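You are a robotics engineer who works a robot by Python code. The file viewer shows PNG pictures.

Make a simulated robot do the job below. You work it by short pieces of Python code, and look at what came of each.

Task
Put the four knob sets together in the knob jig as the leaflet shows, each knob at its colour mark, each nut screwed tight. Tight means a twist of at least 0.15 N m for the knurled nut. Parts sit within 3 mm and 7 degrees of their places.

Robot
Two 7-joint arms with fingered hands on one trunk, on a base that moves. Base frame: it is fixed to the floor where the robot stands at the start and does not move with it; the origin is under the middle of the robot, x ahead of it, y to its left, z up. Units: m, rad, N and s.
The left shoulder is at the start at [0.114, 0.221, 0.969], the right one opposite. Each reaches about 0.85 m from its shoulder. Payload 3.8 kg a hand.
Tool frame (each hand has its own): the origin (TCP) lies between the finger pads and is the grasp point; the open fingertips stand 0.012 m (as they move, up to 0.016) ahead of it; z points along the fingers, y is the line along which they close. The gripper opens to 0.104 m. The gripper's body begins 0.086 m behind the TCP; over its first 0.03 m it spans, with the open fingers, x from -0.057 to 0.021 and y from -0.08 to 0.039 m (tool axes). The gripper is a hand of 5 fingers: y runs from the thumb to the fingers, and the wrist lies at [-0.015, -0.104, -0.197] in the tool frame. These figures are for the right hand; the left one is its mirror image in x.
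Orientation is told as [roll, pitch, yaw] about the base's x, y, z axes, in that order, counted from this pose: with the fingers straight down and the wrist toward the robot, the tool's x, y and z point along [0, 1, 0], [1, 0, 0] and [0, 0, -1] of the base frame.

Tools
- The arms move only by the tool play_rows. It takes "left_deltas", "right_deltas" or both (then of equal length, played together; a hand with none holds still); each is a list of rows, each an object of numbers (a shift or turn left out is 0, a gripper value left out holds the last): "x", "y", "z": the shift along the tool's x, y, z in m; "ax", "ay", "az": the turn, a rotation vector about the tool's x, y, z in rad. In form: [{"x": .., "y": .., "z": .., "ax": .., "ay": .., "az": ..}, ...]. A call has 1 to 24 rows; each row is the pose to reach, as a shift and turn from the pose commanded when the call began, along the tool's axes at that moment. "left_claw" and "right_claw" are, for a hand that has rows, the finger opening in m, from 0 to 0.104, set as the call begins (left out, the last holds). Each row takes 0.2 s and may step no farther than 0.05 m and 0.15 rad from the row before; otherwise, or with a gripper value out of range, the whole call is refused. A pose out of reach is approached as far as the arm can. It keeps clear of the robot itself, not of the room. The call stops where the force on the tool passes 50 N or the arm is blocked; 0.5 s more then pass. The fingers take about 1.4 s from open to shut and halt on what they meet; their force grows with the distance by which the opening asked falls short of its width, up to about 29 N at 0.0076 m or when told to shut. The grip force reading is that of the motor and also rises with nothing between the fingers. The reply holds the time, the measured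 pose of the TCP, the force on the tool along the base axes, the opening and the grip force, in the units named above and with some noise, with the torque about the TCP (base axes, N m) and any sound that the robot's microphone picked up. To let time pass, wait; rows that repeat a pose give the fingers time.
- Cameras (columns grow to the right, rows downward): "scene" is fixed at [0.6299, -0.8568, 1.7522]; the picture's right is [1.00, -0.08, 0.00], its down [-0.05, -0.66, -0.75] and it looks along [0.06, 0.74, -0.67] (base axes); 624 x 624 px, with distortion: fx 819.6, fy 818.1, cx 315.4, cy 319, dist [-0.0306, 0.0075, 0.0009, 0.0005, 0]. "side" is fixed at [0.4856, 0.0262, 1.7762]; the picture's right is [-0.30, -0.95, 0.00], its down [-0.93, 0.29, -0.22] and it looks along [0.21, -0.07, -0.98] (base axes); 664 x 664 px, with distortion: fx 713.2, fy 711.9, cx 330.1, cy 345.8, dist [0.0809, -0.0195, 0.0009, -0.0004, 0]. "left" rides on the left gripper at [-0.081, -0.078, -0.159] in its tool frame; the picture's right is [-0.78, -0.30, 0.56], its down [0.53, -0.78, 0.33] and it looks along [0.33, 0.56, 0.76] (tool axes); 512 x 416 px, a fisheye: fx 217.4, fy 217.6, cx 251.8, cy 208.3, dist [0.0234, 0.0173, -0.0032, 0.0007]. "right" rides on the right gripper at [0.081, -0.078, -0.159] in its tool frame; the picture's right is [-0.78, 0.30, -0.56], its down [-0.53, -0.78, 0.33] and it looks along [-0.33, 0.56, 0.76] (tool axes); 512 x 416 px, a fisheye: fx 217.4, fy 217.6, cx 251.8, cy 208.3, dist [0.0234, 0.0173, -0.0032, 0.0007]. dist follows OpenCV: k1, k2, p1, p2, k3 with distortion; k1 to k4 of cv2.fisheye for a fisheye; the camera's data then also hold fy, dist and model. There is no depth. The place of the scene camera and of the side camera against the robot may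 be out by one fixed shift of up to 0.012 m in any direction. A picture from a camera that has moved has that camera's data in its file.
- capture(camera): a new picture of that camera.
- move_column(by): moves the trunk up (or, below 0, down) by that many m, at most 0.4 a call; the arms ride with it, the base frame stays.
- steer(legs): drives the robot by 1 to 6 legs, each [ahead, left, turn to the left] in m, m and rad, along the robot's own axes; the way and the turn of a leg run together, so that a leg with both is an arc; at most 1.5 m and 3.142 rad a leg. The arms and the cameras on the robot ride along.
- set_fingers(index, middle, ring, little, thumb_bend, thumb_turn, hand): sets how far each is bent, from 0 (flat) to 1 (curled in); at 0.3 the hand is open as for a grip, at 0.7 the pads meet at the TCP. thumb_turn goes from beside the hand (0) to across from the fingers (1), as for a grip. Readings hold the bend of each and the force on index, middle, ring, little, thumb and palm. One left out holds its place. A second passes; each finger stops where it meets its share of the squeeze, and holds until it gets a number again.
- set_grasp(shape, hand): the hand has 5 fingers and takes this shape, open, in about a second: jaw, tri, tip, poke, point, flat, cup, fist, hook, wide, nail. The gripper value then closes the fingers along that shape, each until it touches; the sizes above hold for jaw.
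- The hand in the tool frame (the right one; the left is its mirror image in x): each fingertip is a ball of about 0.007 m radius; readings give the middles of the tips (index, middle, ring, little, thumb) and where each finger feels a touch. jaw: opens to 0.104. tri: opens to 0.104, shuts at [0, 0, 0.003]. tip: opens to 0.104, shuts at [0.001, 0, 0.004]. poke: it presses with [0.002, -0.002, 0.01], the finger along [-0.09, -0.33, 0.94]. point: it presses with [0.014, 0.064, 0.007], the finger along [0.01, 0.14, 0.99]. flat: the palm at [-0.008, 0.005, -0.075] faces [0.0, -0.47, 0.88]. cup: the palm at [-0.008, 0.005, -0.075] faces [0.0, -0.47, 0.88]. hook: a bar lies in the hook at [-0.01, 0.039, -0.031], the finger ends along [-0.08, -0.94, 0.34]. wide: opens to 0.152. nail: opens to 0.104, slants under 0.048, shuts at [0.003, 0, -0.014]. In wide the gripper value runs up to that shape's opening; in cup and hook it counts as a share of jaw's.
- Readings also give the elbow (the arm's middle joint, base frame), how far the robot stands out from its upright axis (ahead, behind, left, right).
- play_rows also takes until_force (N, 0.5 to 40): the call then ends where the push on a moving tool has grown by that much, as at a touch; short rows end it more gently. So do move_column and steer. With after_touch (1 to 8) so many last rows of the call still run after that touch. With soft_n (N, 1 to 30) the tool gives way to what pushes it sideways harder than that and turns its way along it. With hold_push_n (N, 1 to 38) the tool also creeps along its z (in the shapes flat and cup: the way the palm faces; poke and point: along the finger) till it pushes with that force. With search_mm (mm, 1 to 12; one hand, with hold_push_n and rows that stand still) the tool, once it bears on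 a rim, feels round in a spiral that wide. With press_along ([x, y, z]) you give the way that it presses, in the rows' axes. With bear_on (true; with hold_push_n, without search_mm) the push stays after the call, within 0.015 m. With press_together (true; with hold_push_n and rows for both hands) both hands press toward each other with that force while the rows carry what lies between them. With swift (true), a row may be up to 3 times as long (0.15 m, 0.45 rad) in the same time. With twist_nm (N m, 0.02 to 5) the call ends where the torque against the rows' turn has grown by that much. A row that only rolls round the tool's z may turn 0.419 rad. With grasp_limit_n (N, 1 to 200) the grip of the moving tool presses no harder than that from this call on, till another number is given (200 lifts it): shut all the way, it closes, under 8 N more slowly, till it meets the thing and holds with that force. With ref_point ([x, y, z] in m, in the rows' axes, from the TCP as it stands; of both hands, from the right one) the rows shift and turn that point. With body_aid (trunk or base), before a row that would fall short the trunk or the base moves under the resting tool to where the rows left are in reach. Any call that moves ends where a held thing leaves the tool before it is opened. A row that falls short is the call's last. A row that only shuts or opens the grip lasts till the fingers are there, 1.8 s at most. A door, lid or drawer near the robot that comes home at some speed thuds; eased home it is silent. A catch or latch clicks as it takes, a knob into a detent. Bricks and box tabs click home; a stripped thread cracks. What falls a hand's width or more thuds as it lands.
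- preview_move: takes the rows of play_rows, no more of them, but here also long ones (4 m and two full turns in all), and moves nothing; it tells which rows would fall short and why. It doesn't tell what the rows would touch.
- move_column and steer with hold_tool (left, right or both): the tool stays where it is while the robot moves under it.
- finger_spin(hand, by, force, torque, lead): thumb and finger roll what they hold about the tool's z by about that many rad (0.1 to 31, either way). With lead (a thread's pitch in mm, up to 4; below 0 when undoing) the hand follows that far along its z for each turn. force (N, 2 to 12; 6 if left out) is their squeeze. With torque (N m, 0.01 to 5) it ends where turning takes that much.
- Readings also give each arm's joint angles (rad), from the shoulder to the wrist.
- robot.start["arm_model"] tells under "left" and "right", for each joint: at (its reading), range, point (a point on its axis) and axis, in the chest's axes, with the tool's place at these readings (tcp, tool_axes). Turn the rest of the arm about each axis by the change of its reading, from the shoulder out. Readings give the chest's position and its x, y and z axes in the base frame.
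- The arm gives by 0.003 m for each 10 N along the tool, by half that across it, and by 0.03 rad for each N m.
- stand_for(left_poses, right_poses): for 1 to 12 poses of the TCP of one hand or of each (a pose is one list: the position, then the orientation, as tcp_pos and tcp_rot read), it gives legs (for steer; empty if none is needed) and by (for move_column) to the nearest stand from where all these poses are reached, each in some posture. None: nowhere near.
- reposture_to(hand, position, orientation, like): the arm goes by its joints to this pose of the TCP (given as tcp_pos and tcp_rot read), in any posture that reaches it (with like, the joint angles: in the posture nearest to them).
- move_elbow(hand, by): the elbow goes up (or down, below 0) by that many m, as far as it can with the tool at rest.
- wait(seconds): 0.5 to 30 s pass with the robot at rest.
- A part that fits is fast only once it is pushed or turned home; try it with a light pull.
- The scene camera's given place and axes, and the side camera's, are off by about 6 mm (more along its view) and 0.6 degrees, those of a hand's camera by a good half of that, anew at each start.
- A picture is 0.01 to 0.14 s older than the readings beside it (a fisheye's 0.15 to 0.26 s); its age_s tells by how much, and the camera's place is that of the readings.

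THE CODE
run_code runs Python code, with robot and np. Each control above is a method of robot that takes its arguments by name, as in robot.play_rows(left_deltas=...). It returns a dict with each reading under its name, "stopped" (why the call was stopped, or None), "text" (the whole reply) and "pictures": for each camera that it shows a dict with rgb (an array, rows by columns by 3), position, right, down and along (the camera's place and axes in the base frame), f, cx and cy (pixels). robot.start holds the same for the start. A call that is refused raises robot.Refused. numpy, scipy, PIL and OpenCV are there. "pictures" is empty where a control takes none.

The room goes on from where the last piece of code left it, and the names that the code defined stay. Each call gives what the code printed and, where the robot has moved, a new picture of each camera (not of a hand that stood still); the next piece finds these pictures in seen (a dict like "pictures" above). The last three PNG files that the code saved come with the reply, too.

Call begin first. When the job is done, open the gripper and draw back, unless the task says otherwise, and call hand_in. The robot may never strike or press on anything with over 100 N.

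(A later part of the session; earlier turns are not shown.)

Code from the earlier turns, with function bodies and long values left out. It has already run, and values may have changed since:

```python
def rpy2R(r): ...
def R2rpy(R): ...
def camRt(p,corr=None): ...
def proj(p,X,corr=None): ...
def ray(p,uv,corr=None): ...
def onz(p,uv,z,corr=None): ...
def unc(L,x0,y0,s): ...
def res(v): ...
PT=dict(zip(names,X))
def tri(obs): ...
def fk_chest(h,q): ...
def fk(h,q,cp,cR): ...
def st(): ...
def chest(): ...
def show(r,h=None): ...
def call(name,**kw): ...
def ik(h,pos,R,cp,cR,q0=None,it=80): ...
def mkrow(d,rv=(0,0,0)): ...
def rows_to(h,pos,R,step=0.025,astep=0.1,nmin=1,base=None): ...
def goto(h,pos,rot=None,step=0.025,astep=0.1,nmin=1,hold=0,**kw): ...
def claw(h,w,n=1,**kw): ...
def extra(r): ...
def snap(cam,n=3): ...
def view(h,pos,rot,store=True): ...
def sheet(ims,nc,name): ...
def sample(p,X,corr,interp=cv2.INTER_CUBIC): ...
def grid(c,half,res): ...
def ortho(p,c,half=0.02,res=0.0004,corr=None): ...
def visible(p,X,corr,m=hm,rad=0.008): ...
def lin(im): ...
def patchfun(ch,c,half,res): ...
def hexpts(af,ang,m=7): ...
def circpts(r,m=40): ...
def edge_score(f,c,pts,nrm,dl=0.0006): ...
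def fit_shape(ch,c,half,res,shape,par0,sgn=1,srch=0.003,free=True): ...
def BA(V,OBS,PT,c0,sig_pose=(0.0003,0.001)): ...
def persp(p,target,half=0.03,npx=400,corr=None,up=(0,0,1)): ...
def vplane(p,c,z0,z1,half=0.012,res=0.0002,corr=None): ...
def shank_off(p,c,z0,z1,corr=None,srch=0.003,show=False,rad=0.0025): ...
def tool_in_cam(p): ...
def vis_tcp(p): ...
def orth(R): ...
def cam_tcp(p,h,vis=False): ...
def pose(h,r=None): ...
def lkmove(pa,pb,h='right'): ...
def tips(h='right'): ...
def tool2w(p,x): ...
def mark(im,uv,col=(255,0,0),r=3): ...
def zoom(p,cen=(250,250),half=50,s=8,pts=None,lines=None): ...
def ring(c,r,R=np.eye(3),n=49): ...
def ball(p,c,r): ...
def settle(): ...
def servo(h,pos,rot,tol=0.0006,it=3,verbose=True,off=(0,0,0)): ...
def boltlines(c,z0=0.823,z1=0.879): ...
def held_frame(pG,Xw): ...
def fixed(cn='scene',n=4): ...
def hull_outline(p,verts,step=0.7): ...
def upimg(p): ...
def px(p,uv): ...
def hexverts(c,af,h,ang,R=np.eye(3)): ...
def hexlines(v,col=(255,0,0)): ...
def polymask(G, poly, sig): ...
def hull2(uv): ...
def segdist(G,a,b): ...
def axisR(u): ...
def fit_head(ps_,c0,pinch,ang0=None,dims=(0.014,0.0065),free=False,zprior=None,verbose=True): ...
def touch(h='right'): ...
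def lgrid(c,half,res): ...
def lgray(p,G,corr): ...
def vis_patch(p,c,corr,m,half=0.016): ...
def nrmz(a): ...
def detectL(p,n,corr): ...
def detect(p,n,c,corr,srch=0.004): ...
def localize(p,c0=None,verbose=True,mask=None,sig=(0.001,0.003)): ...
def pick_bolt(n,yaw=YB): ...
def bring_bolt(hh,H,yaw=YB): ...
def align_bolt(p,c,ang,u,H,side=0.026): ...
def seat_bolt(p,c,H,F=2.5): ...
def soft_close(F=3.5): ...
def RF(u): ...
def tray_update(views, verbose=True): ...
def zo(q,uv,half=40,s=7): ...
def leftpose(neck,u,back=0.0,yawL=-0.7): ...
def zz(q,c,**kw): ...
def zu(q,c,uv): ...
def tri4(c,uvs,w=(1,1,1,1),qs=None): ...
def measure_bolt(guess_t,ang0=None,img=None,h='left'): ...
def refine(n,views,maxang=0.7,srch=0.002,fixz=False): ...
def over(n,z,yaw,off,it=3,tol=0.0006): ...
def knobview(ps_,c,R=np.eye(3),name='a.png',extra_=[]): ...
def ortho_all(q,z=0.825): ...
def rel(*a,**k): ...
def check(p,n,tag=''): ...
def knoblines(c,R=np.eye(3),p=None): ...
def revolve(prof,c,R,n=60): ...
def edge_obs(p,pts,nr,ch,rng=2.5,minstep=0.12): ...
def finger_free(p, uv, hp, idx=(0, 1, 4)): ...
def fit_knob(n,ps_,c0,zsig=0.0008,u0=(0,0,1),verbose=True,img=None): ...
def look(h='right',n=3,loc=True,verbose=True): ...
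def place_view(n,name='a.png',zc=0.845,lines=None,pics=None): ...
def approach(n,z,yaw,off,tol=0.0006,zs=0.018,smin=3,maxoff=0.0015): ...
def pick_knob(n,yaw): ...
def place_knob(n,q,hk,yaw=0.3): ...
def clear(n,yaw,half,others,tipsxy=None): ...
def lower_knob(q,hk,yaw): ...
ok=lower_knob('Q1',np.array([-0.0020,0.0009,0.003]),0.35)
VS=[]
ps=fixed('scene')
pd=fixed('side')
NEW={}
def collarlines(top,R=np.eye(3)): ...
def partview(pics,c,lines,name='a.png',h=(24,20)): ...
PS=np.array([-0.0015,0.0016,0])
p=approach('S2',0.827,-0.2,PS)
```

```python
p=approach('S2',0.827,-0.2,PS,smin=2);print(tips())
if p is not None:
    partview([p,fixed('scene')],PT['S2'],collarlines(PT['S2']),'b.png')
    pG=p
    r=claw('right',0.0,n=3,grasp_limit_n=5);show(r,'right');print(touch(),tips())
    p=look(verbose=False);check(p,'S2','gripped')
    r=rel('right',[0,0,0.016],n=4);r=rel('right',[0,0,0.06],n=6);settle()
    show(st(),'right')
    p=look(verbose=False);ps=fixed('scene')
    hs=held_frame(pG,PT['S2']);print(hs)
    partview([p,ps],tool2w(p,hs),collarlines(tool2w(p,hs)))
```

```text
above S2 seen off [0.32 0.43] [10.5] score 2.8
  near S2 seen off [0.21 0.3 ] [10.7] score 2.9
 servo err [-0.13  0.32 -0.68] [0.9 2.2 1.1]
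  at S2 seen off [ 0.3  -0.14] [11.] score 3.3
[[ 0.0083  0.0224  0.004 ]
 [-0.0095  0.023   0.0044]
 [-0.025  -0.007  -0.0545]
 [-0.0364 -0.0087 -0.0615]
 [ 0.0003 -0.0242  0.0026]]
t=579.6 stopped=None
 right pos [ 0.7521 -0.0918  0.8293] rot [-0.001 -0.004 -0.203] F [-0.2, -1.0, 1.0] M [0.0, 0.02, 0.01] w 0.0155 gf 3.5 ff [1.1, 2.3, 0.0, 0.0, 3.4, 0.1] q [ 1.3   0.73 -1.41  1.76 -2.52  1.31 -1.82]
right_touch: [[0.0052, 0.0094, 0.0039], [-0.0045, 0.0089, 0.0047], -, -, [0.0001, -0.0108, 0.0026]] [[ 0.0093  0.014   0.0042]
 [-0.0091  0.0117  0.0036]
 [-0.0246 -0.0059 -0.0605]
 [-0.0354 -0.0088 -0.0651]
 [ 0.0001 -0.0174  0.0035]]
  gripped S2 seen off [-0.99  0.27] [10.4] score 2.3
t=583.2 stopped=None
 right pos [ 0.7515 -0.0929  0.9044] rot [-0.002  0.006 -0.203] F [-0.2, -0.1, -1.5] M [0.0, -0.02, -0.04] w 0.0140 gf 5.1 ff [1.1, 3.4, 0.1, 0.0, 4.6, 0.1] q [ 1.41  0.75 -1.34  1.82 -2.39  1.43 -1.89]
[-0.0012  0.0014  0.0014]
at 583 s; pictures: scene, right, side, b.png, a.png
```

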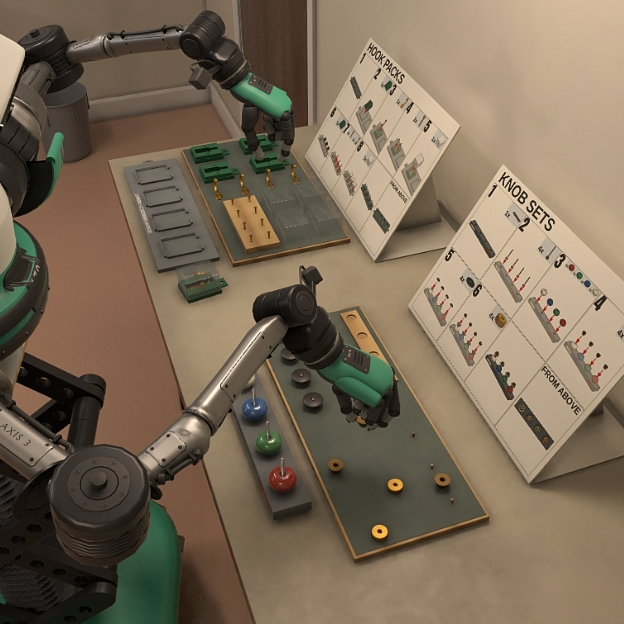

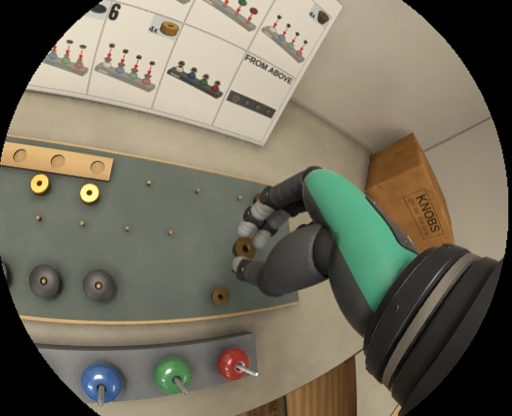

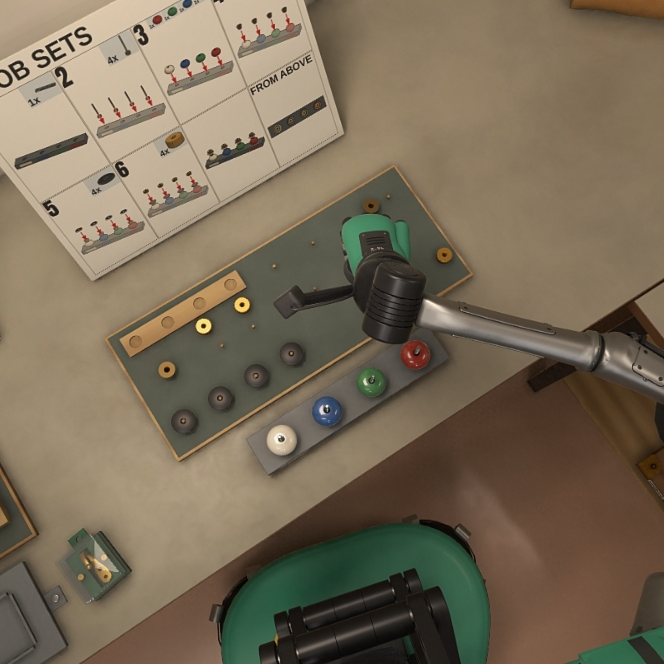

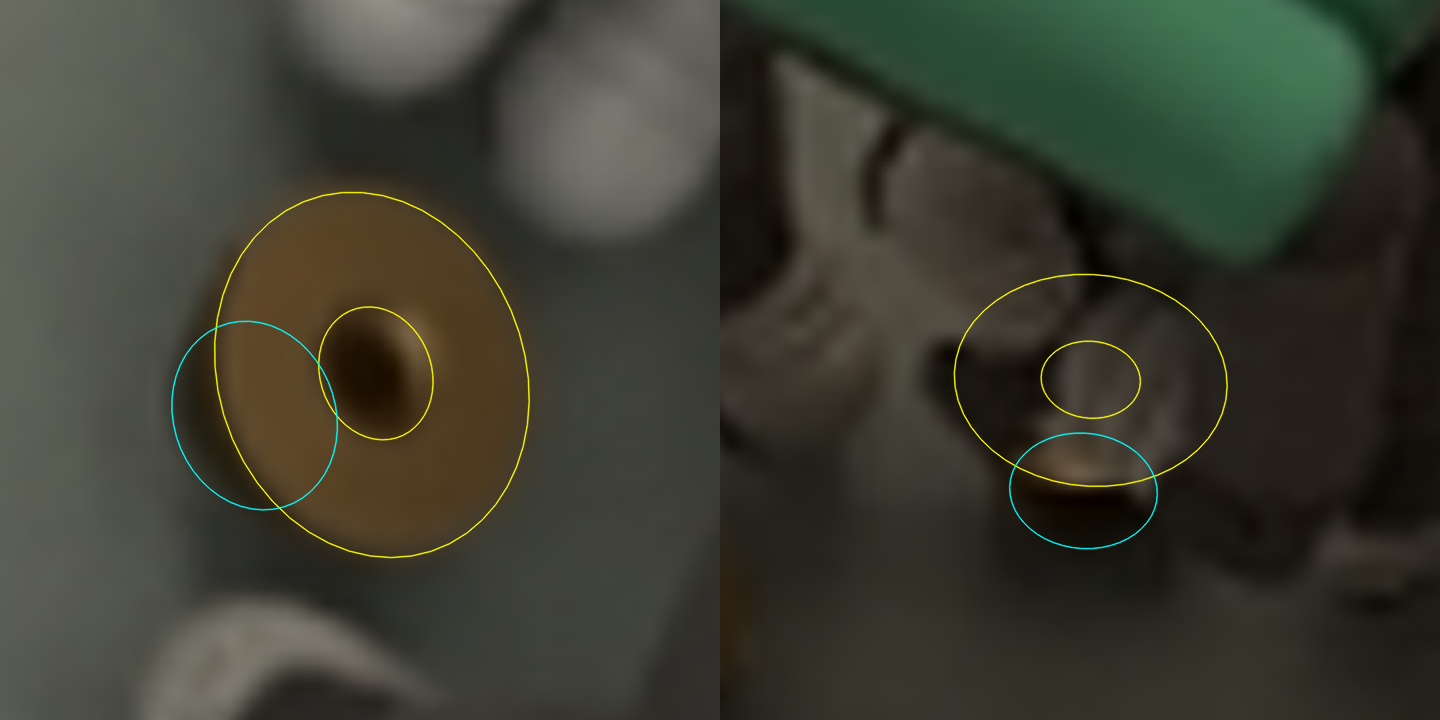

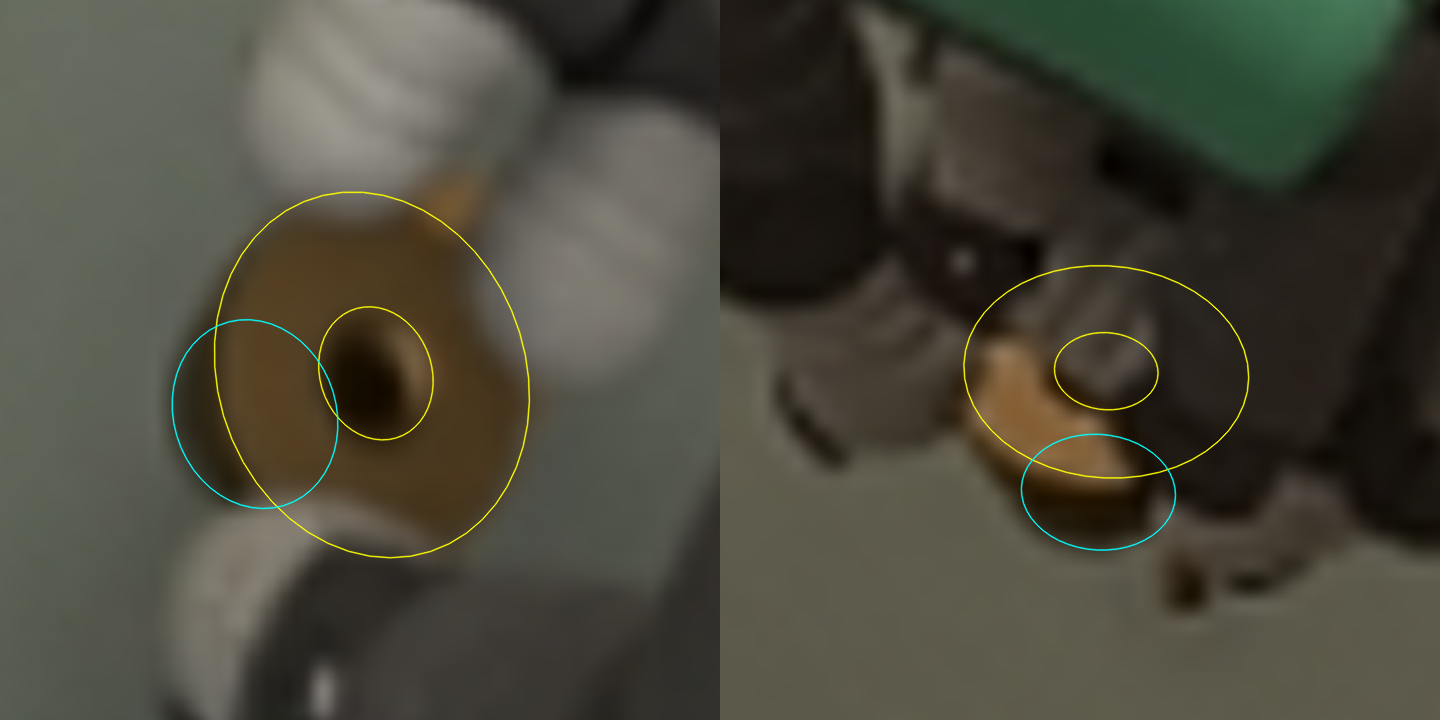

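```python
def hole_px(p,X,h=6):
    # centroid of the dark hole near X (pixels)
    uv=proj(p,X,p['corr']);s=8
    im=zoom(p,uv,12,s).astype(float)[...,0];o=np.array([int(uv[0]-12),int(uv[1]-12)])
    c=(uv-o+.5)*s-.5;yy,xx=np.mgrid[:im.shape[0],:im.shape[1]]
    for k in range(4):
        d=np.hypot(xx-c[0],yy-c[1])/s;m=d<h*0.8;lo=np.percentile(im[m],2);hi=np.median(im[(d>4.6)&(d<6.2)])
        w=np.clip((lo+0.6*(hi-lo)-im),0,None)*m;c=np.array([(w*xx).sum(),(w*yy).sum()])/w.sum()
    return (c+.5)/s-.5+o
def inhand(pG,p,Xw):
    # shift of the part in the hand between picture pG (before the grip) and p, taken as level
    h0=held_frame(pG,Xw);a=hole_px(pG,Xw);X1=tool2w(p,h0);b=hole_px(p,X1)
    A=held_frame(pG,onz(pG,a,Xw[2],pG['corr']));B=held_frame(p,onz(p,b,X1[2],p['corr']))
    d=B-A;d[2]=0;print('  moved in hand',np.round(d*1e3,2),'->',np.round((h0+d)*1e3,2));return h0+d
hs=inhand(pG,p,PT['S2'])
def enter(q,h,height,yaw,lines,depth=0.010,F=2.0):
    # h: top centre of the part in the hand
    R=rpy2R([0,0,yaw])
    goto('right',np.r_[PT[q][:2],max(0.877+height+0.018,0.905)]-R@h,[0,0,yaw],step=0.02)
    servo('right',np.r_[PT[q][:2],0.877+height+0.008],[0,0,yaw],off=h,tol=0.001,it=1,verbose=False)
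    p=servo('right',np.r_[PT[q][:2],0.877+height+0.0025],[0,0,yaw],off=h,tol=0.0005,it=3)
    r=rel('right',[0,0,-depth],n=int(round(depth*1000)),until_force=F)
    p=look(verbose=False);t=tool2w(p,h);print('entered?',r['stopped'],np.round((t[:2]-PT[q][:2])*1e3,2),'bottom z %.4f'%(t[2]-height),r['right_force'])
    partview([p,fixed('scene')],t,lines(t)+boltlines(PT[q],z0=0.847,z1=0.877),h=(30,24))
    return r,p
r,p=enter('Q4',hs,0.014,0.3,collarlines)
```

```text
moved in hand [-0.12 -0.8   0.  ] -> [-1.33  0.61  1.38]
 servo err [-0.52  0.01 -6.12] [ 2.2 -1.5  0.2]
 servo err [ 0.19  0.01 -0.11] [ 2.1 -1.8  0. ]
entered? None [-0.69  0.34] bottom z 0.8697 [0.4, -0.5, -0.6]
at 591 s; pictures: scene, right, side, a.png
```

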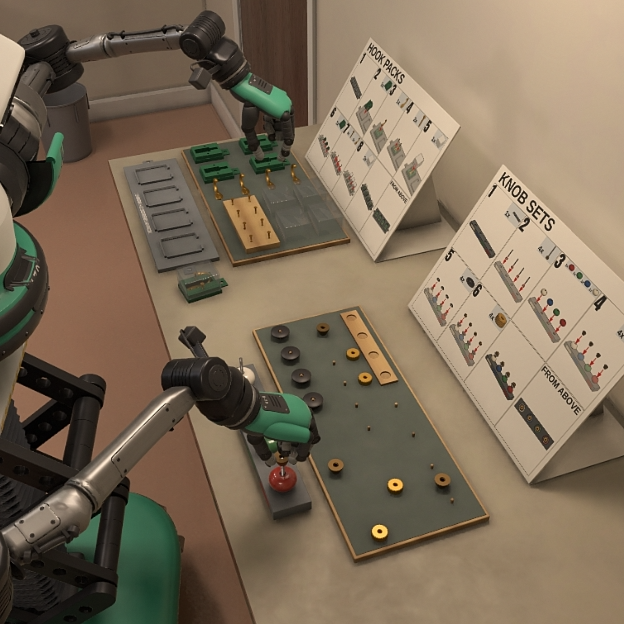

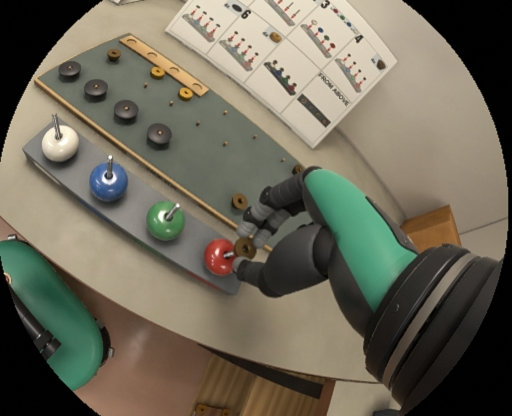

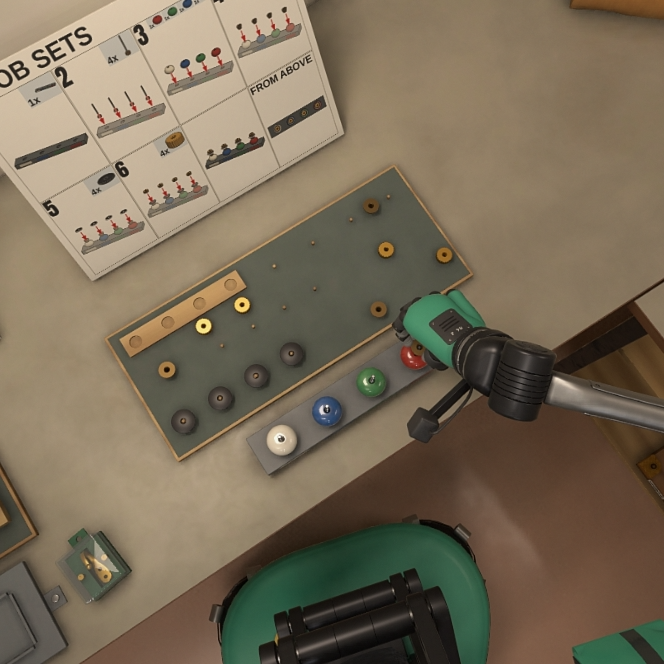

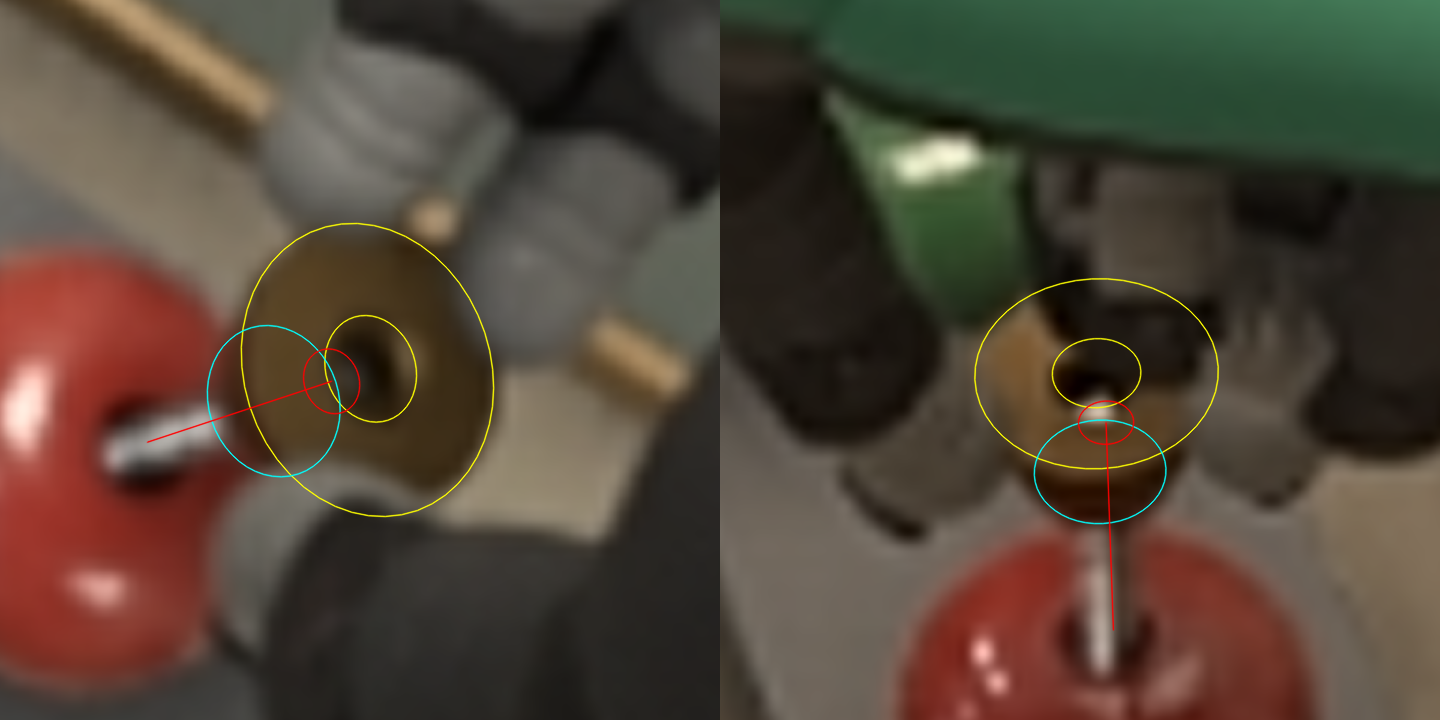

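```python
def seat(q,h,height,zb,lines,opening,tolz=0.0025,F=2.0,name='a.png'):
    p=look(verbose=False);t=tool2w(p,h);e=np.r_[PT[q][:2],zb+height]-t
    if -e[2]>0.008:
        r=rel('right',[e[0]*.7,e[1]*.7,e[2]+0.005],n=int(np.ceil((-e[2]-0.005)/0.0015)),until_force=F+.5)
        p=look(verbose=False);t=tool2w(p,h);e=np.r_[PT[q][:2],zb+height]-t;print('down',r['stopped'],np.round(-e*1e3,2),r['right_force'])
        if r['stopped']: return None
    r=rel('right',[e[0]*.7,e[1]*.7,e[2]-0.004],n=12,until_force=F)
    p=look(verbose=False);t=tool2w(p,h);e=np.r_[PT[q][:2],zb+height]-t;print('seat',bool(r['stopped']),np.round(-e*1e3,2),'bottom z %.4f'%(t[2]-height),r['right_force'])
    partview([p,fixed('scene')],t,lines(t)+boltlines(PT[q],z0=0.847,z1=0.877),h=(30,24),name=name)
    if not r['stopped'] or abs(e[2])>tolz: return None
    r=claw('right',opening,n=3)
    r=rel('right',[0,0,0.012],n=4,until_force=4)
    if r['stopped']: print('ABORT on rise');return None
    r=rel('right',[0,0,0.915-t[2]-0.012],n=5)
    return True
ok=seat('Q4',hs,0.014,0.8465,collarlines,0.032);print(ok)
```

```text
down None [0.73 0.54 5.92] [-0.3, 0.3, -0.4]
seat True [-0.17  0.06 -0.27] bottom z 0.8462 [0.1, -0.1, 1.0]
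True
at 600 s; pictures: scene, right, side, a.png
```

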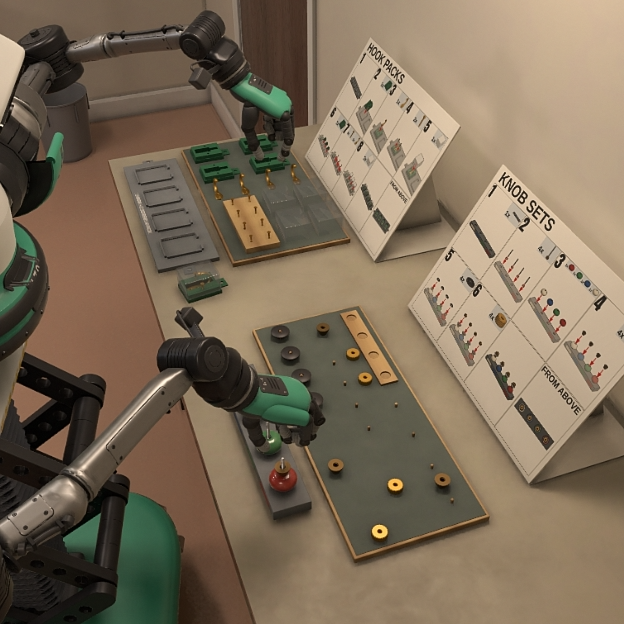

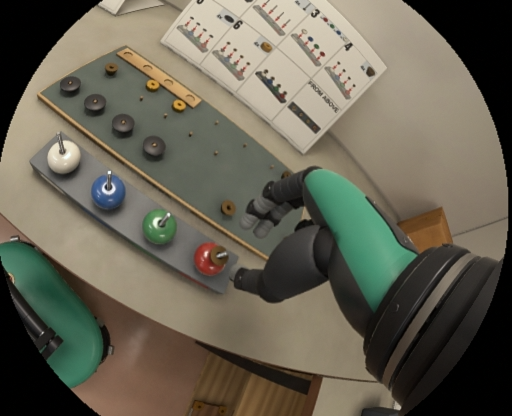

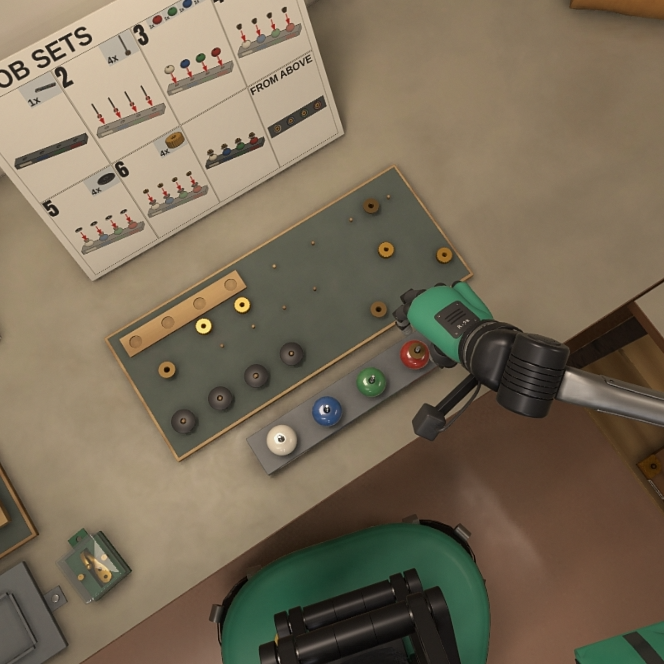

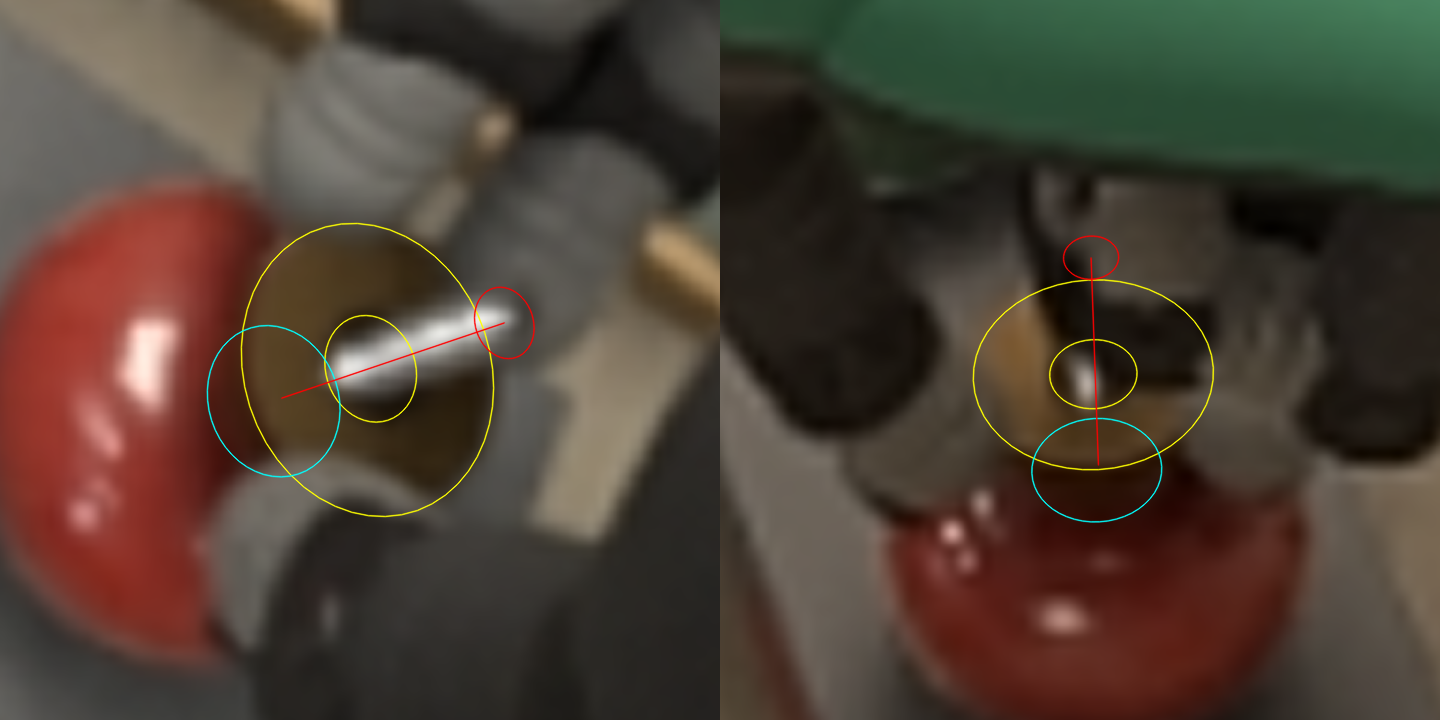

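```python
def pick_part(n,z,yaw,off,lines,lim=5,smin=2,zs=0.018,lift=0.06):
    global pG
    goto('right',np.r_[PT[n][:2],0.91],[0,0,yaw],step=0.03)
    p=approach(n,z,yaw,off,smin=smin,zs=zs)
    if p is None: return None
    pG=p
    r=claw('right',0.0,n=3,grasp_limit_n=lim);print(r['right_width'],r['right_finger forces'],r['right_force'],touch())
    r=rel('right',[0,0,0.016],n=4);r=rel('right',[0,0,lift],n=6);r=settle();print(r['right_width'],r['right_finger forces'])
    p=look(verbose=False);ps=fixed('scene')
    h=inhand(pG,p,PT[n])
    partview([p,ps],tool2w(p,h),lines(tool2w(p,h)),name='b.png')
    return h
PS=np.array([-0.0014,0.0010,0])
hs=pick_part('S3',0.827,-0.25,PS,collarlines)
```

```text
above S3 seen off [0.17 0.07] [10.7] score 3.1
  near S3 seen off [0.57 0.03] [10.8] score 2.9
 servo err [-0.17 -0.37  0.32] [ 1.1 -1.2  2. ]
  at S3 seen off [0.41 0.11] [10.9] score 3.1
0.0137 [2.4, 3.0, 0.1, 0.0, 5.4, 0.0] [-0.9, 0.3, 0.0] right_touch: [[0.0063, 0.0094, 0.0025], [-0.0049, 0.0094, 0.0024], -, -, [0.0, -0.0094, 0.0033]]
0.0119 [2.9, 2.8, 0.0, 0.0, 5.6, 0.0]
  moved in hand [0.33 0.15 0.  ] -> [-1.47  1.08  0.38]
at 613 s; pictures: scene, right, side, b.png
```

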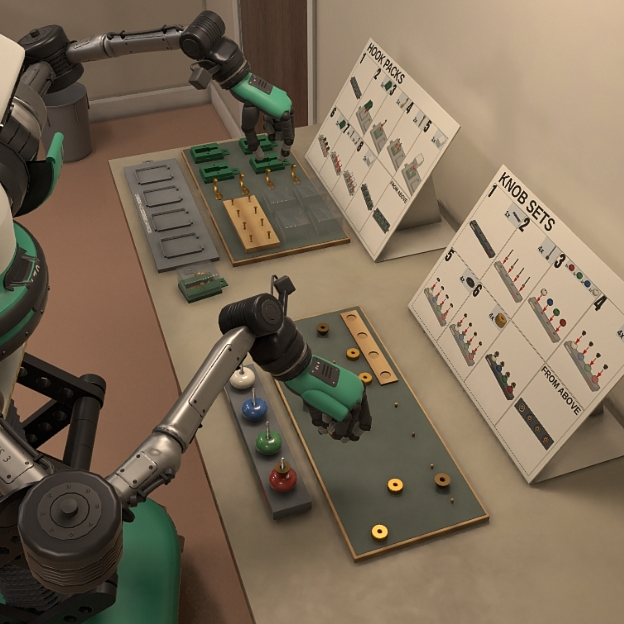

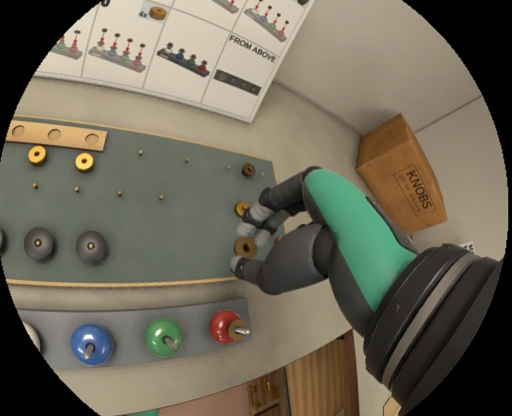

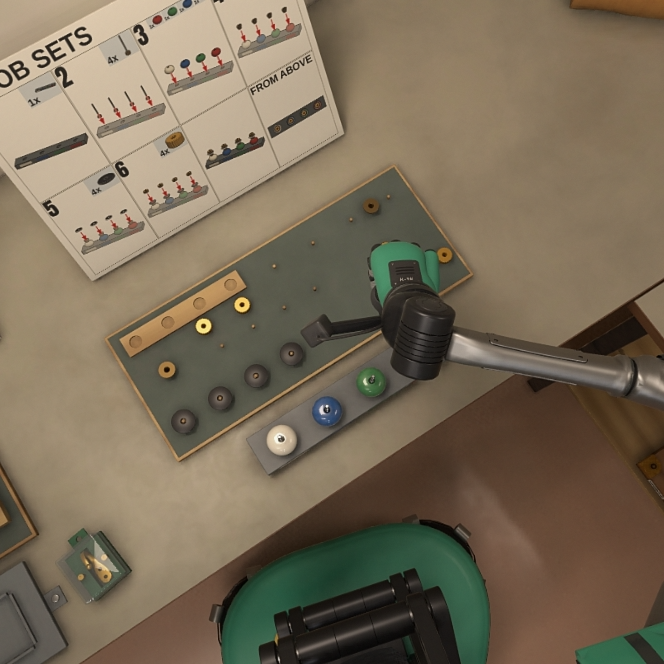

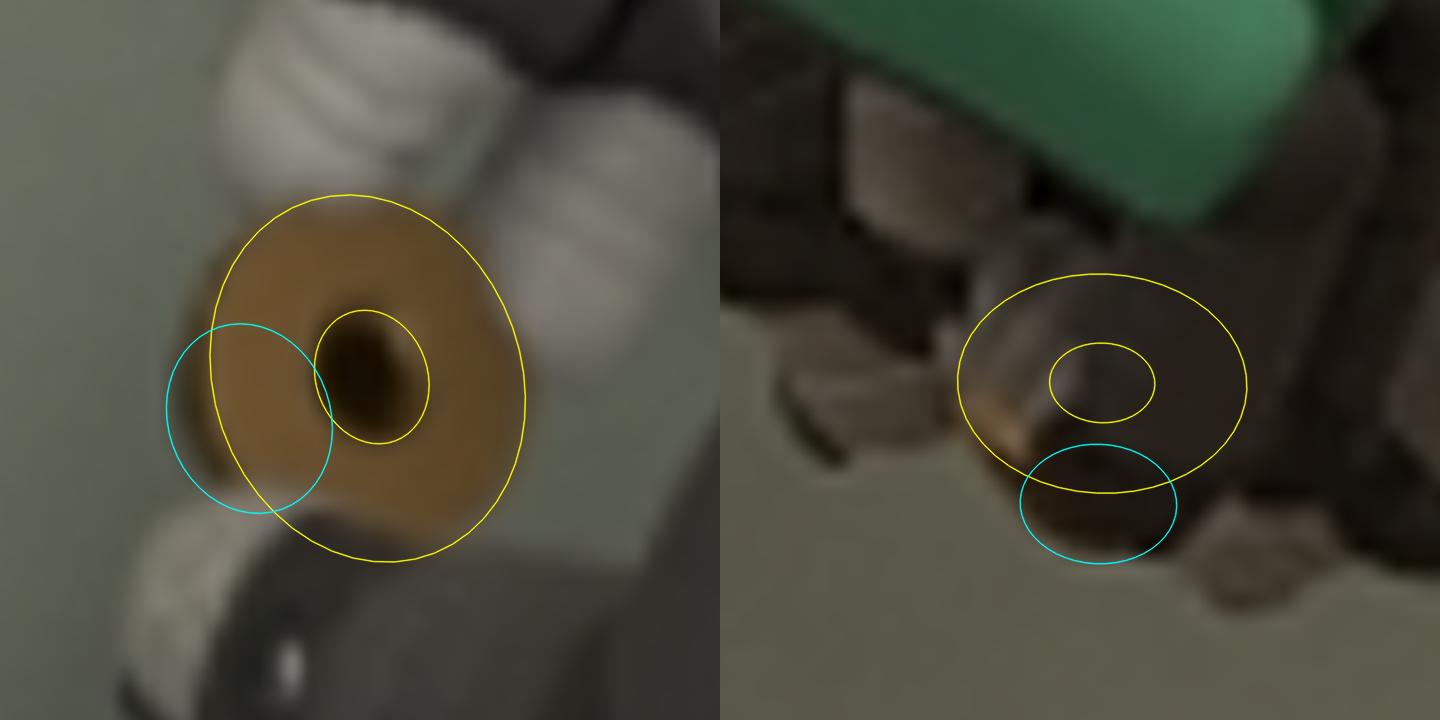

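```python
hs2=hs+np.array([0,0,-0.001])
r,p=enter('Q3',hs2,0.014,0.3,collarlines)
if not r['stopped']:
    ok=seat('Q3',hs2,0.014,0.8462,collarlines,0.032,name='c.png');print(ok)
```

```text
servo err [ 0.18  0.97 -5.68] [ 2.8  2.  -6.5]
 servo err [ 0.35 -0.27 -0.75] [ 2.  -8.1  2.1]
entered? None [ 1.03 -0.52] bottom z 0.8710 [-0.2, -2.0, 0.1]
down None [ 0.08 -0.09  5.54] [-0.6, 0.3, 0.2]
seat True [-0.39  0.49 -0.59] bottom z 0.8456 [0.0, 0.2, 1.3]
True
at 630 s; pictures: scene, right, side, a.png, c.png
```

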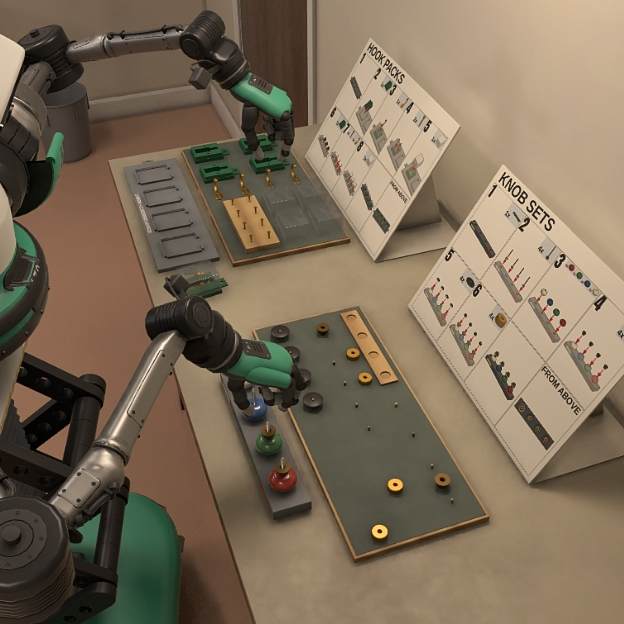

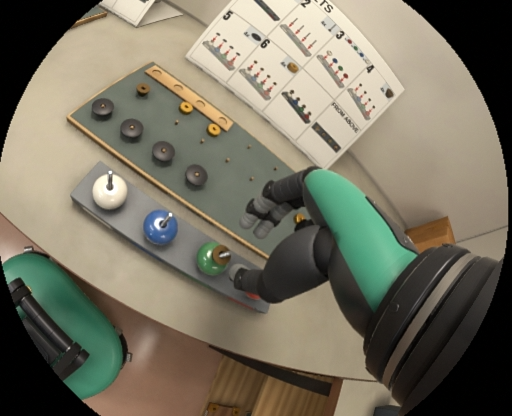

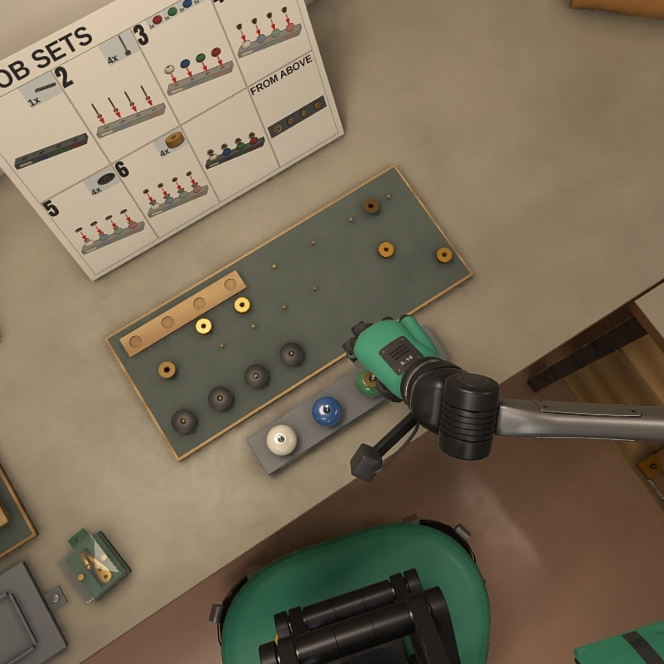

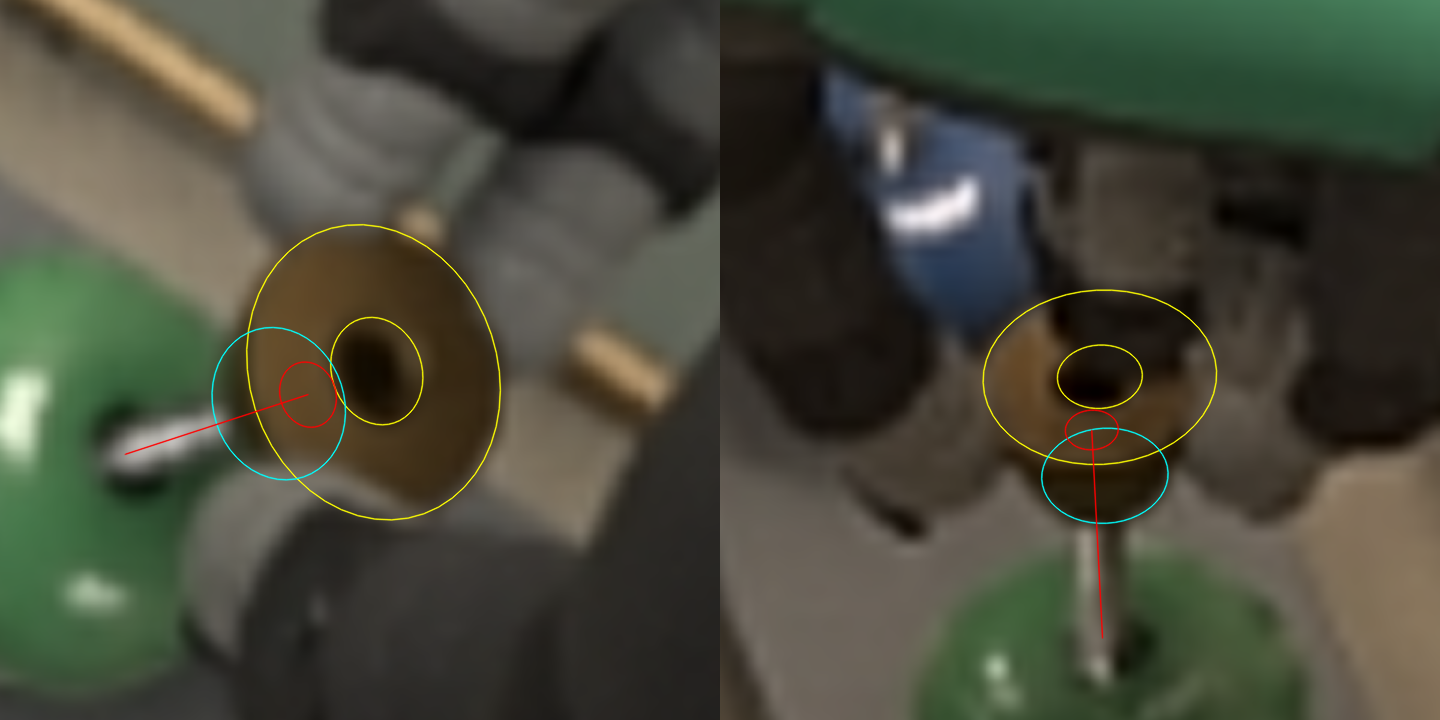

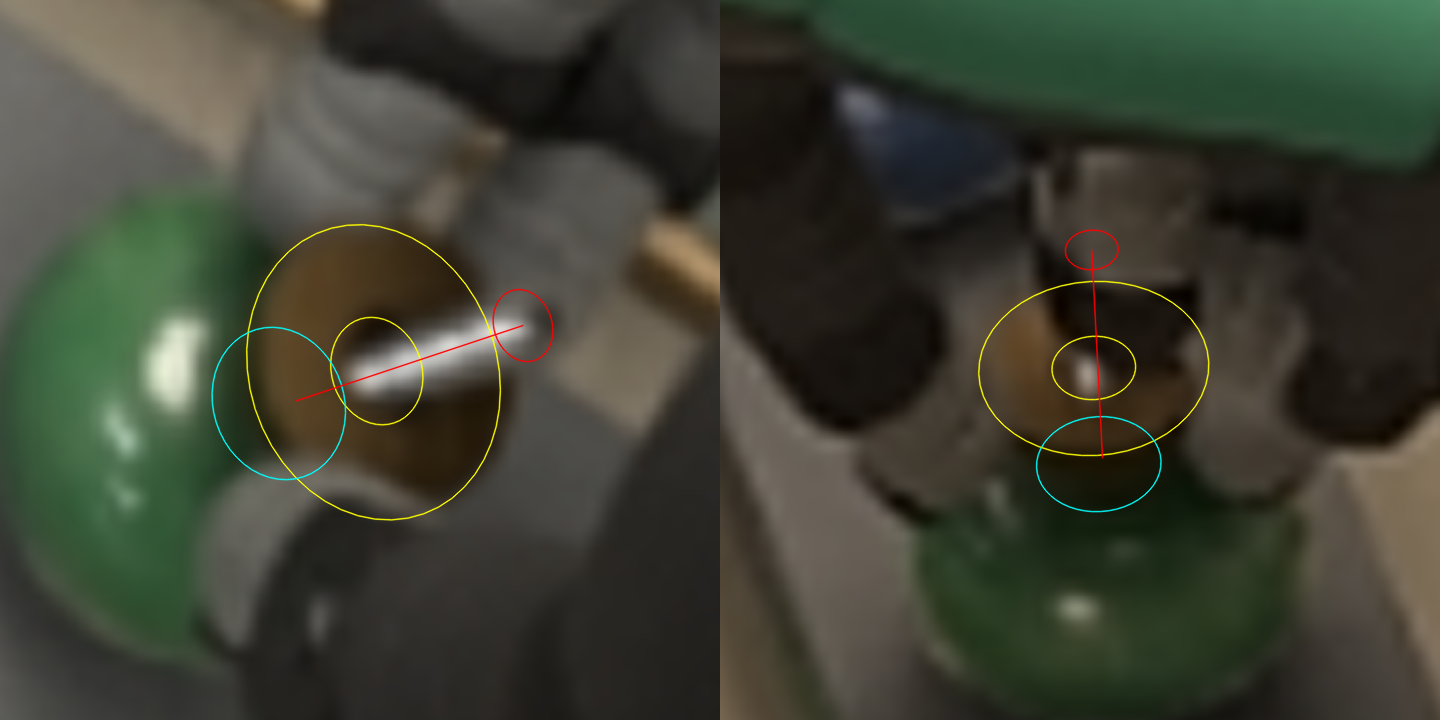

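```python
hs=pick_part('S4',0.8279,0.2,PS,collarlines);show(st(),'right')
```

```text
above S4 seen off [-0.04  0.11] [10.7] score 2.6
  near S4 seen off [0.07 0.07] [10.8] score 2.6
 servo err [ 0.15 -0.42 -0.21] [ 0.8  1.8 -4.2]
  at S4 seen off [ 0.16 -0.18] [11.] score 2.8
0.0143 [2.9, 2.2, 0.1, 0.0, 4.6, 0.0] [-0.2, -0.1, 0.2] right_touch: [[0.0055, 0.0092, 0.0043], [-0.0062, 0.0089, 0.0035], -, -, [0.0, -0.0096, 0.003]]
0.0144 [2.7, 2.5, 0.0, 0.1, 4.6, 0.1]
  moved in hand [-0.12  0.43  0.  ] -> [-1.96  1.49  1.91]
t=642.3 stopped=None
 right pos [ 0.8599 -0.1492  0.9046] rot [-0.002 -0.004  0.204] F [0.0, 0.8, 0.3] M [0.0, 0.02, -0.01] w 0.0144 gf 4.6 ff [2.7, 2.5, 0.0, 0.1, 4.6, 0.1] q [ 1.43  0.68 -1.25  1.29 -2.07  1.04 -2.72]
at 642 s; pictures: scene, right, side, b.png
```

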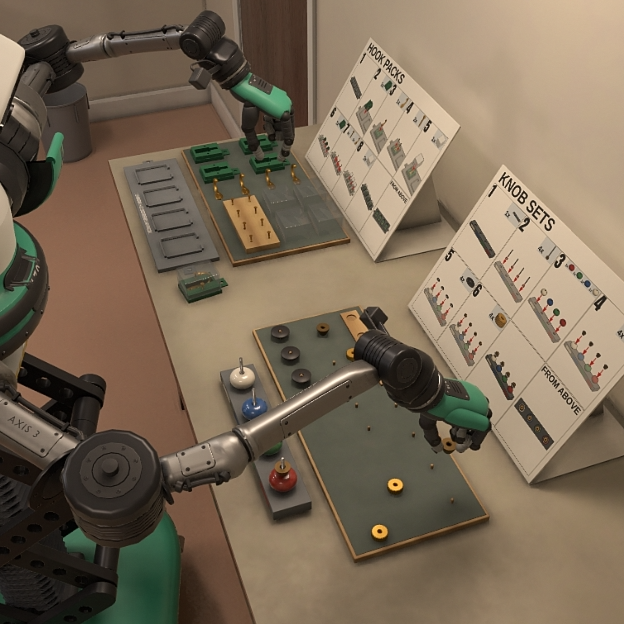

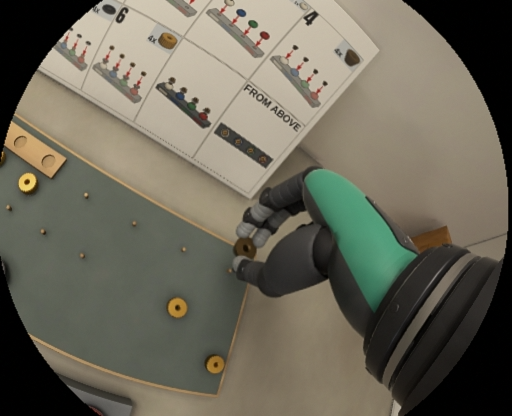

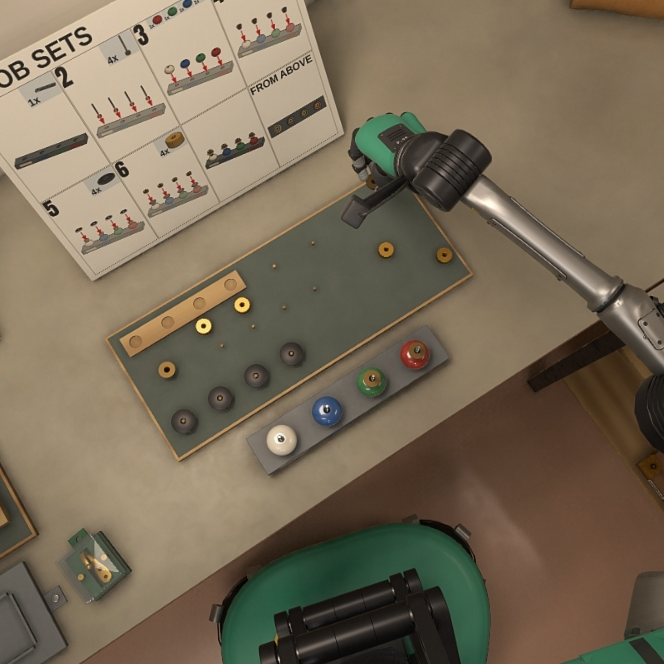

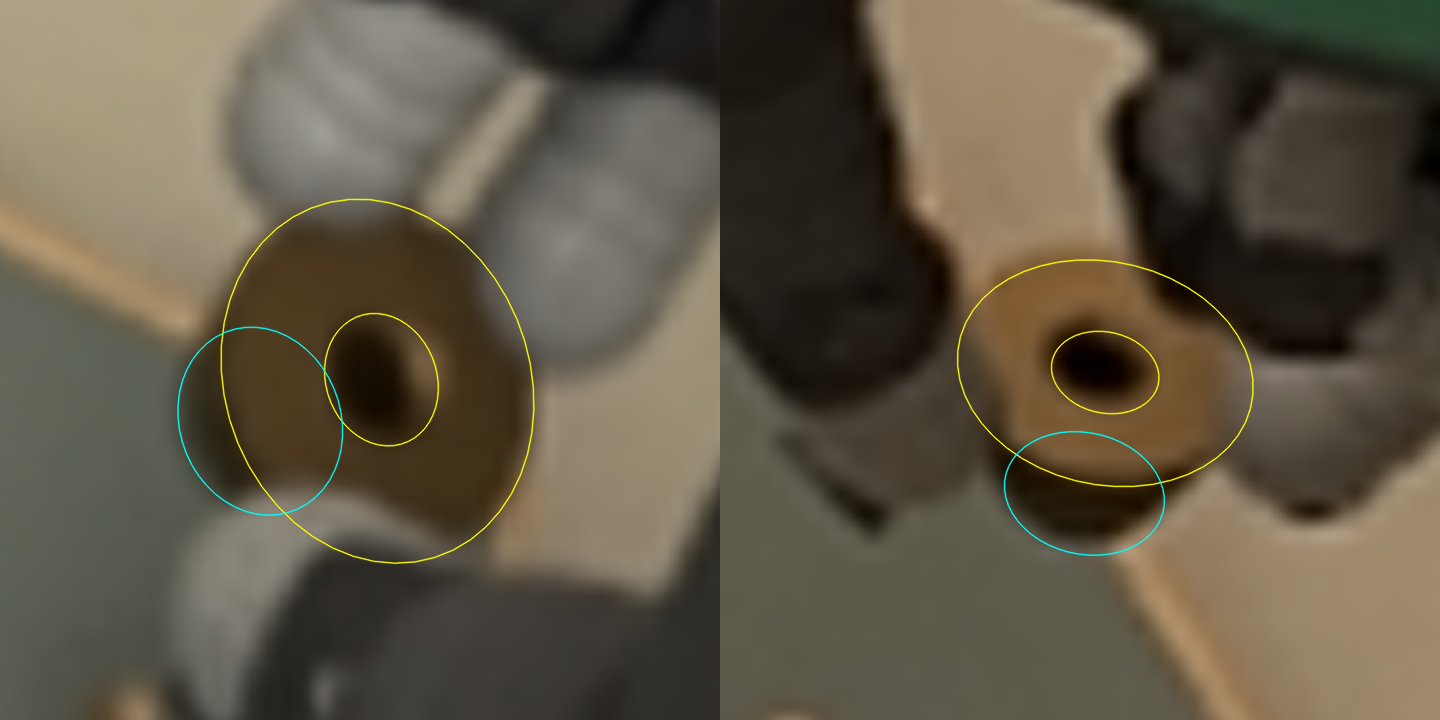

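```python
hs2=np.array([-0.0016,0.00115,0.0012])
goto('right',[0.75,-0.09,0.925],[0,0,0.25],step=0.025)
r,p=enter('Q2',hs2,0.014,0.3,collarlines)
if not r['stopped']:
    ok=seat('Q2',hs2,0.014,0.8462,collarlines,0.032,name='c.png');print(ok)
```

```text
servo err [-0.28 -0.12 -4.42] [-2.5  1.8 -5.5]
 servo err [ 0.44  0.17 -0.26] [ 6.3 -0.1  2.7]
entered? None [-1.12  0.65] bottom z 0.8702 [-1.1, -0.3, -0.5]
down None [-0.66 -0.63  5.49] [-0.6, -0.1, -0.1]
seat True [-0.07  0.29  0.4 ] bottom z 0.8466 [0.5, -0.4, 1.2]
True
at 662 s; pictures: scene, right, side, a.png, c.png
```

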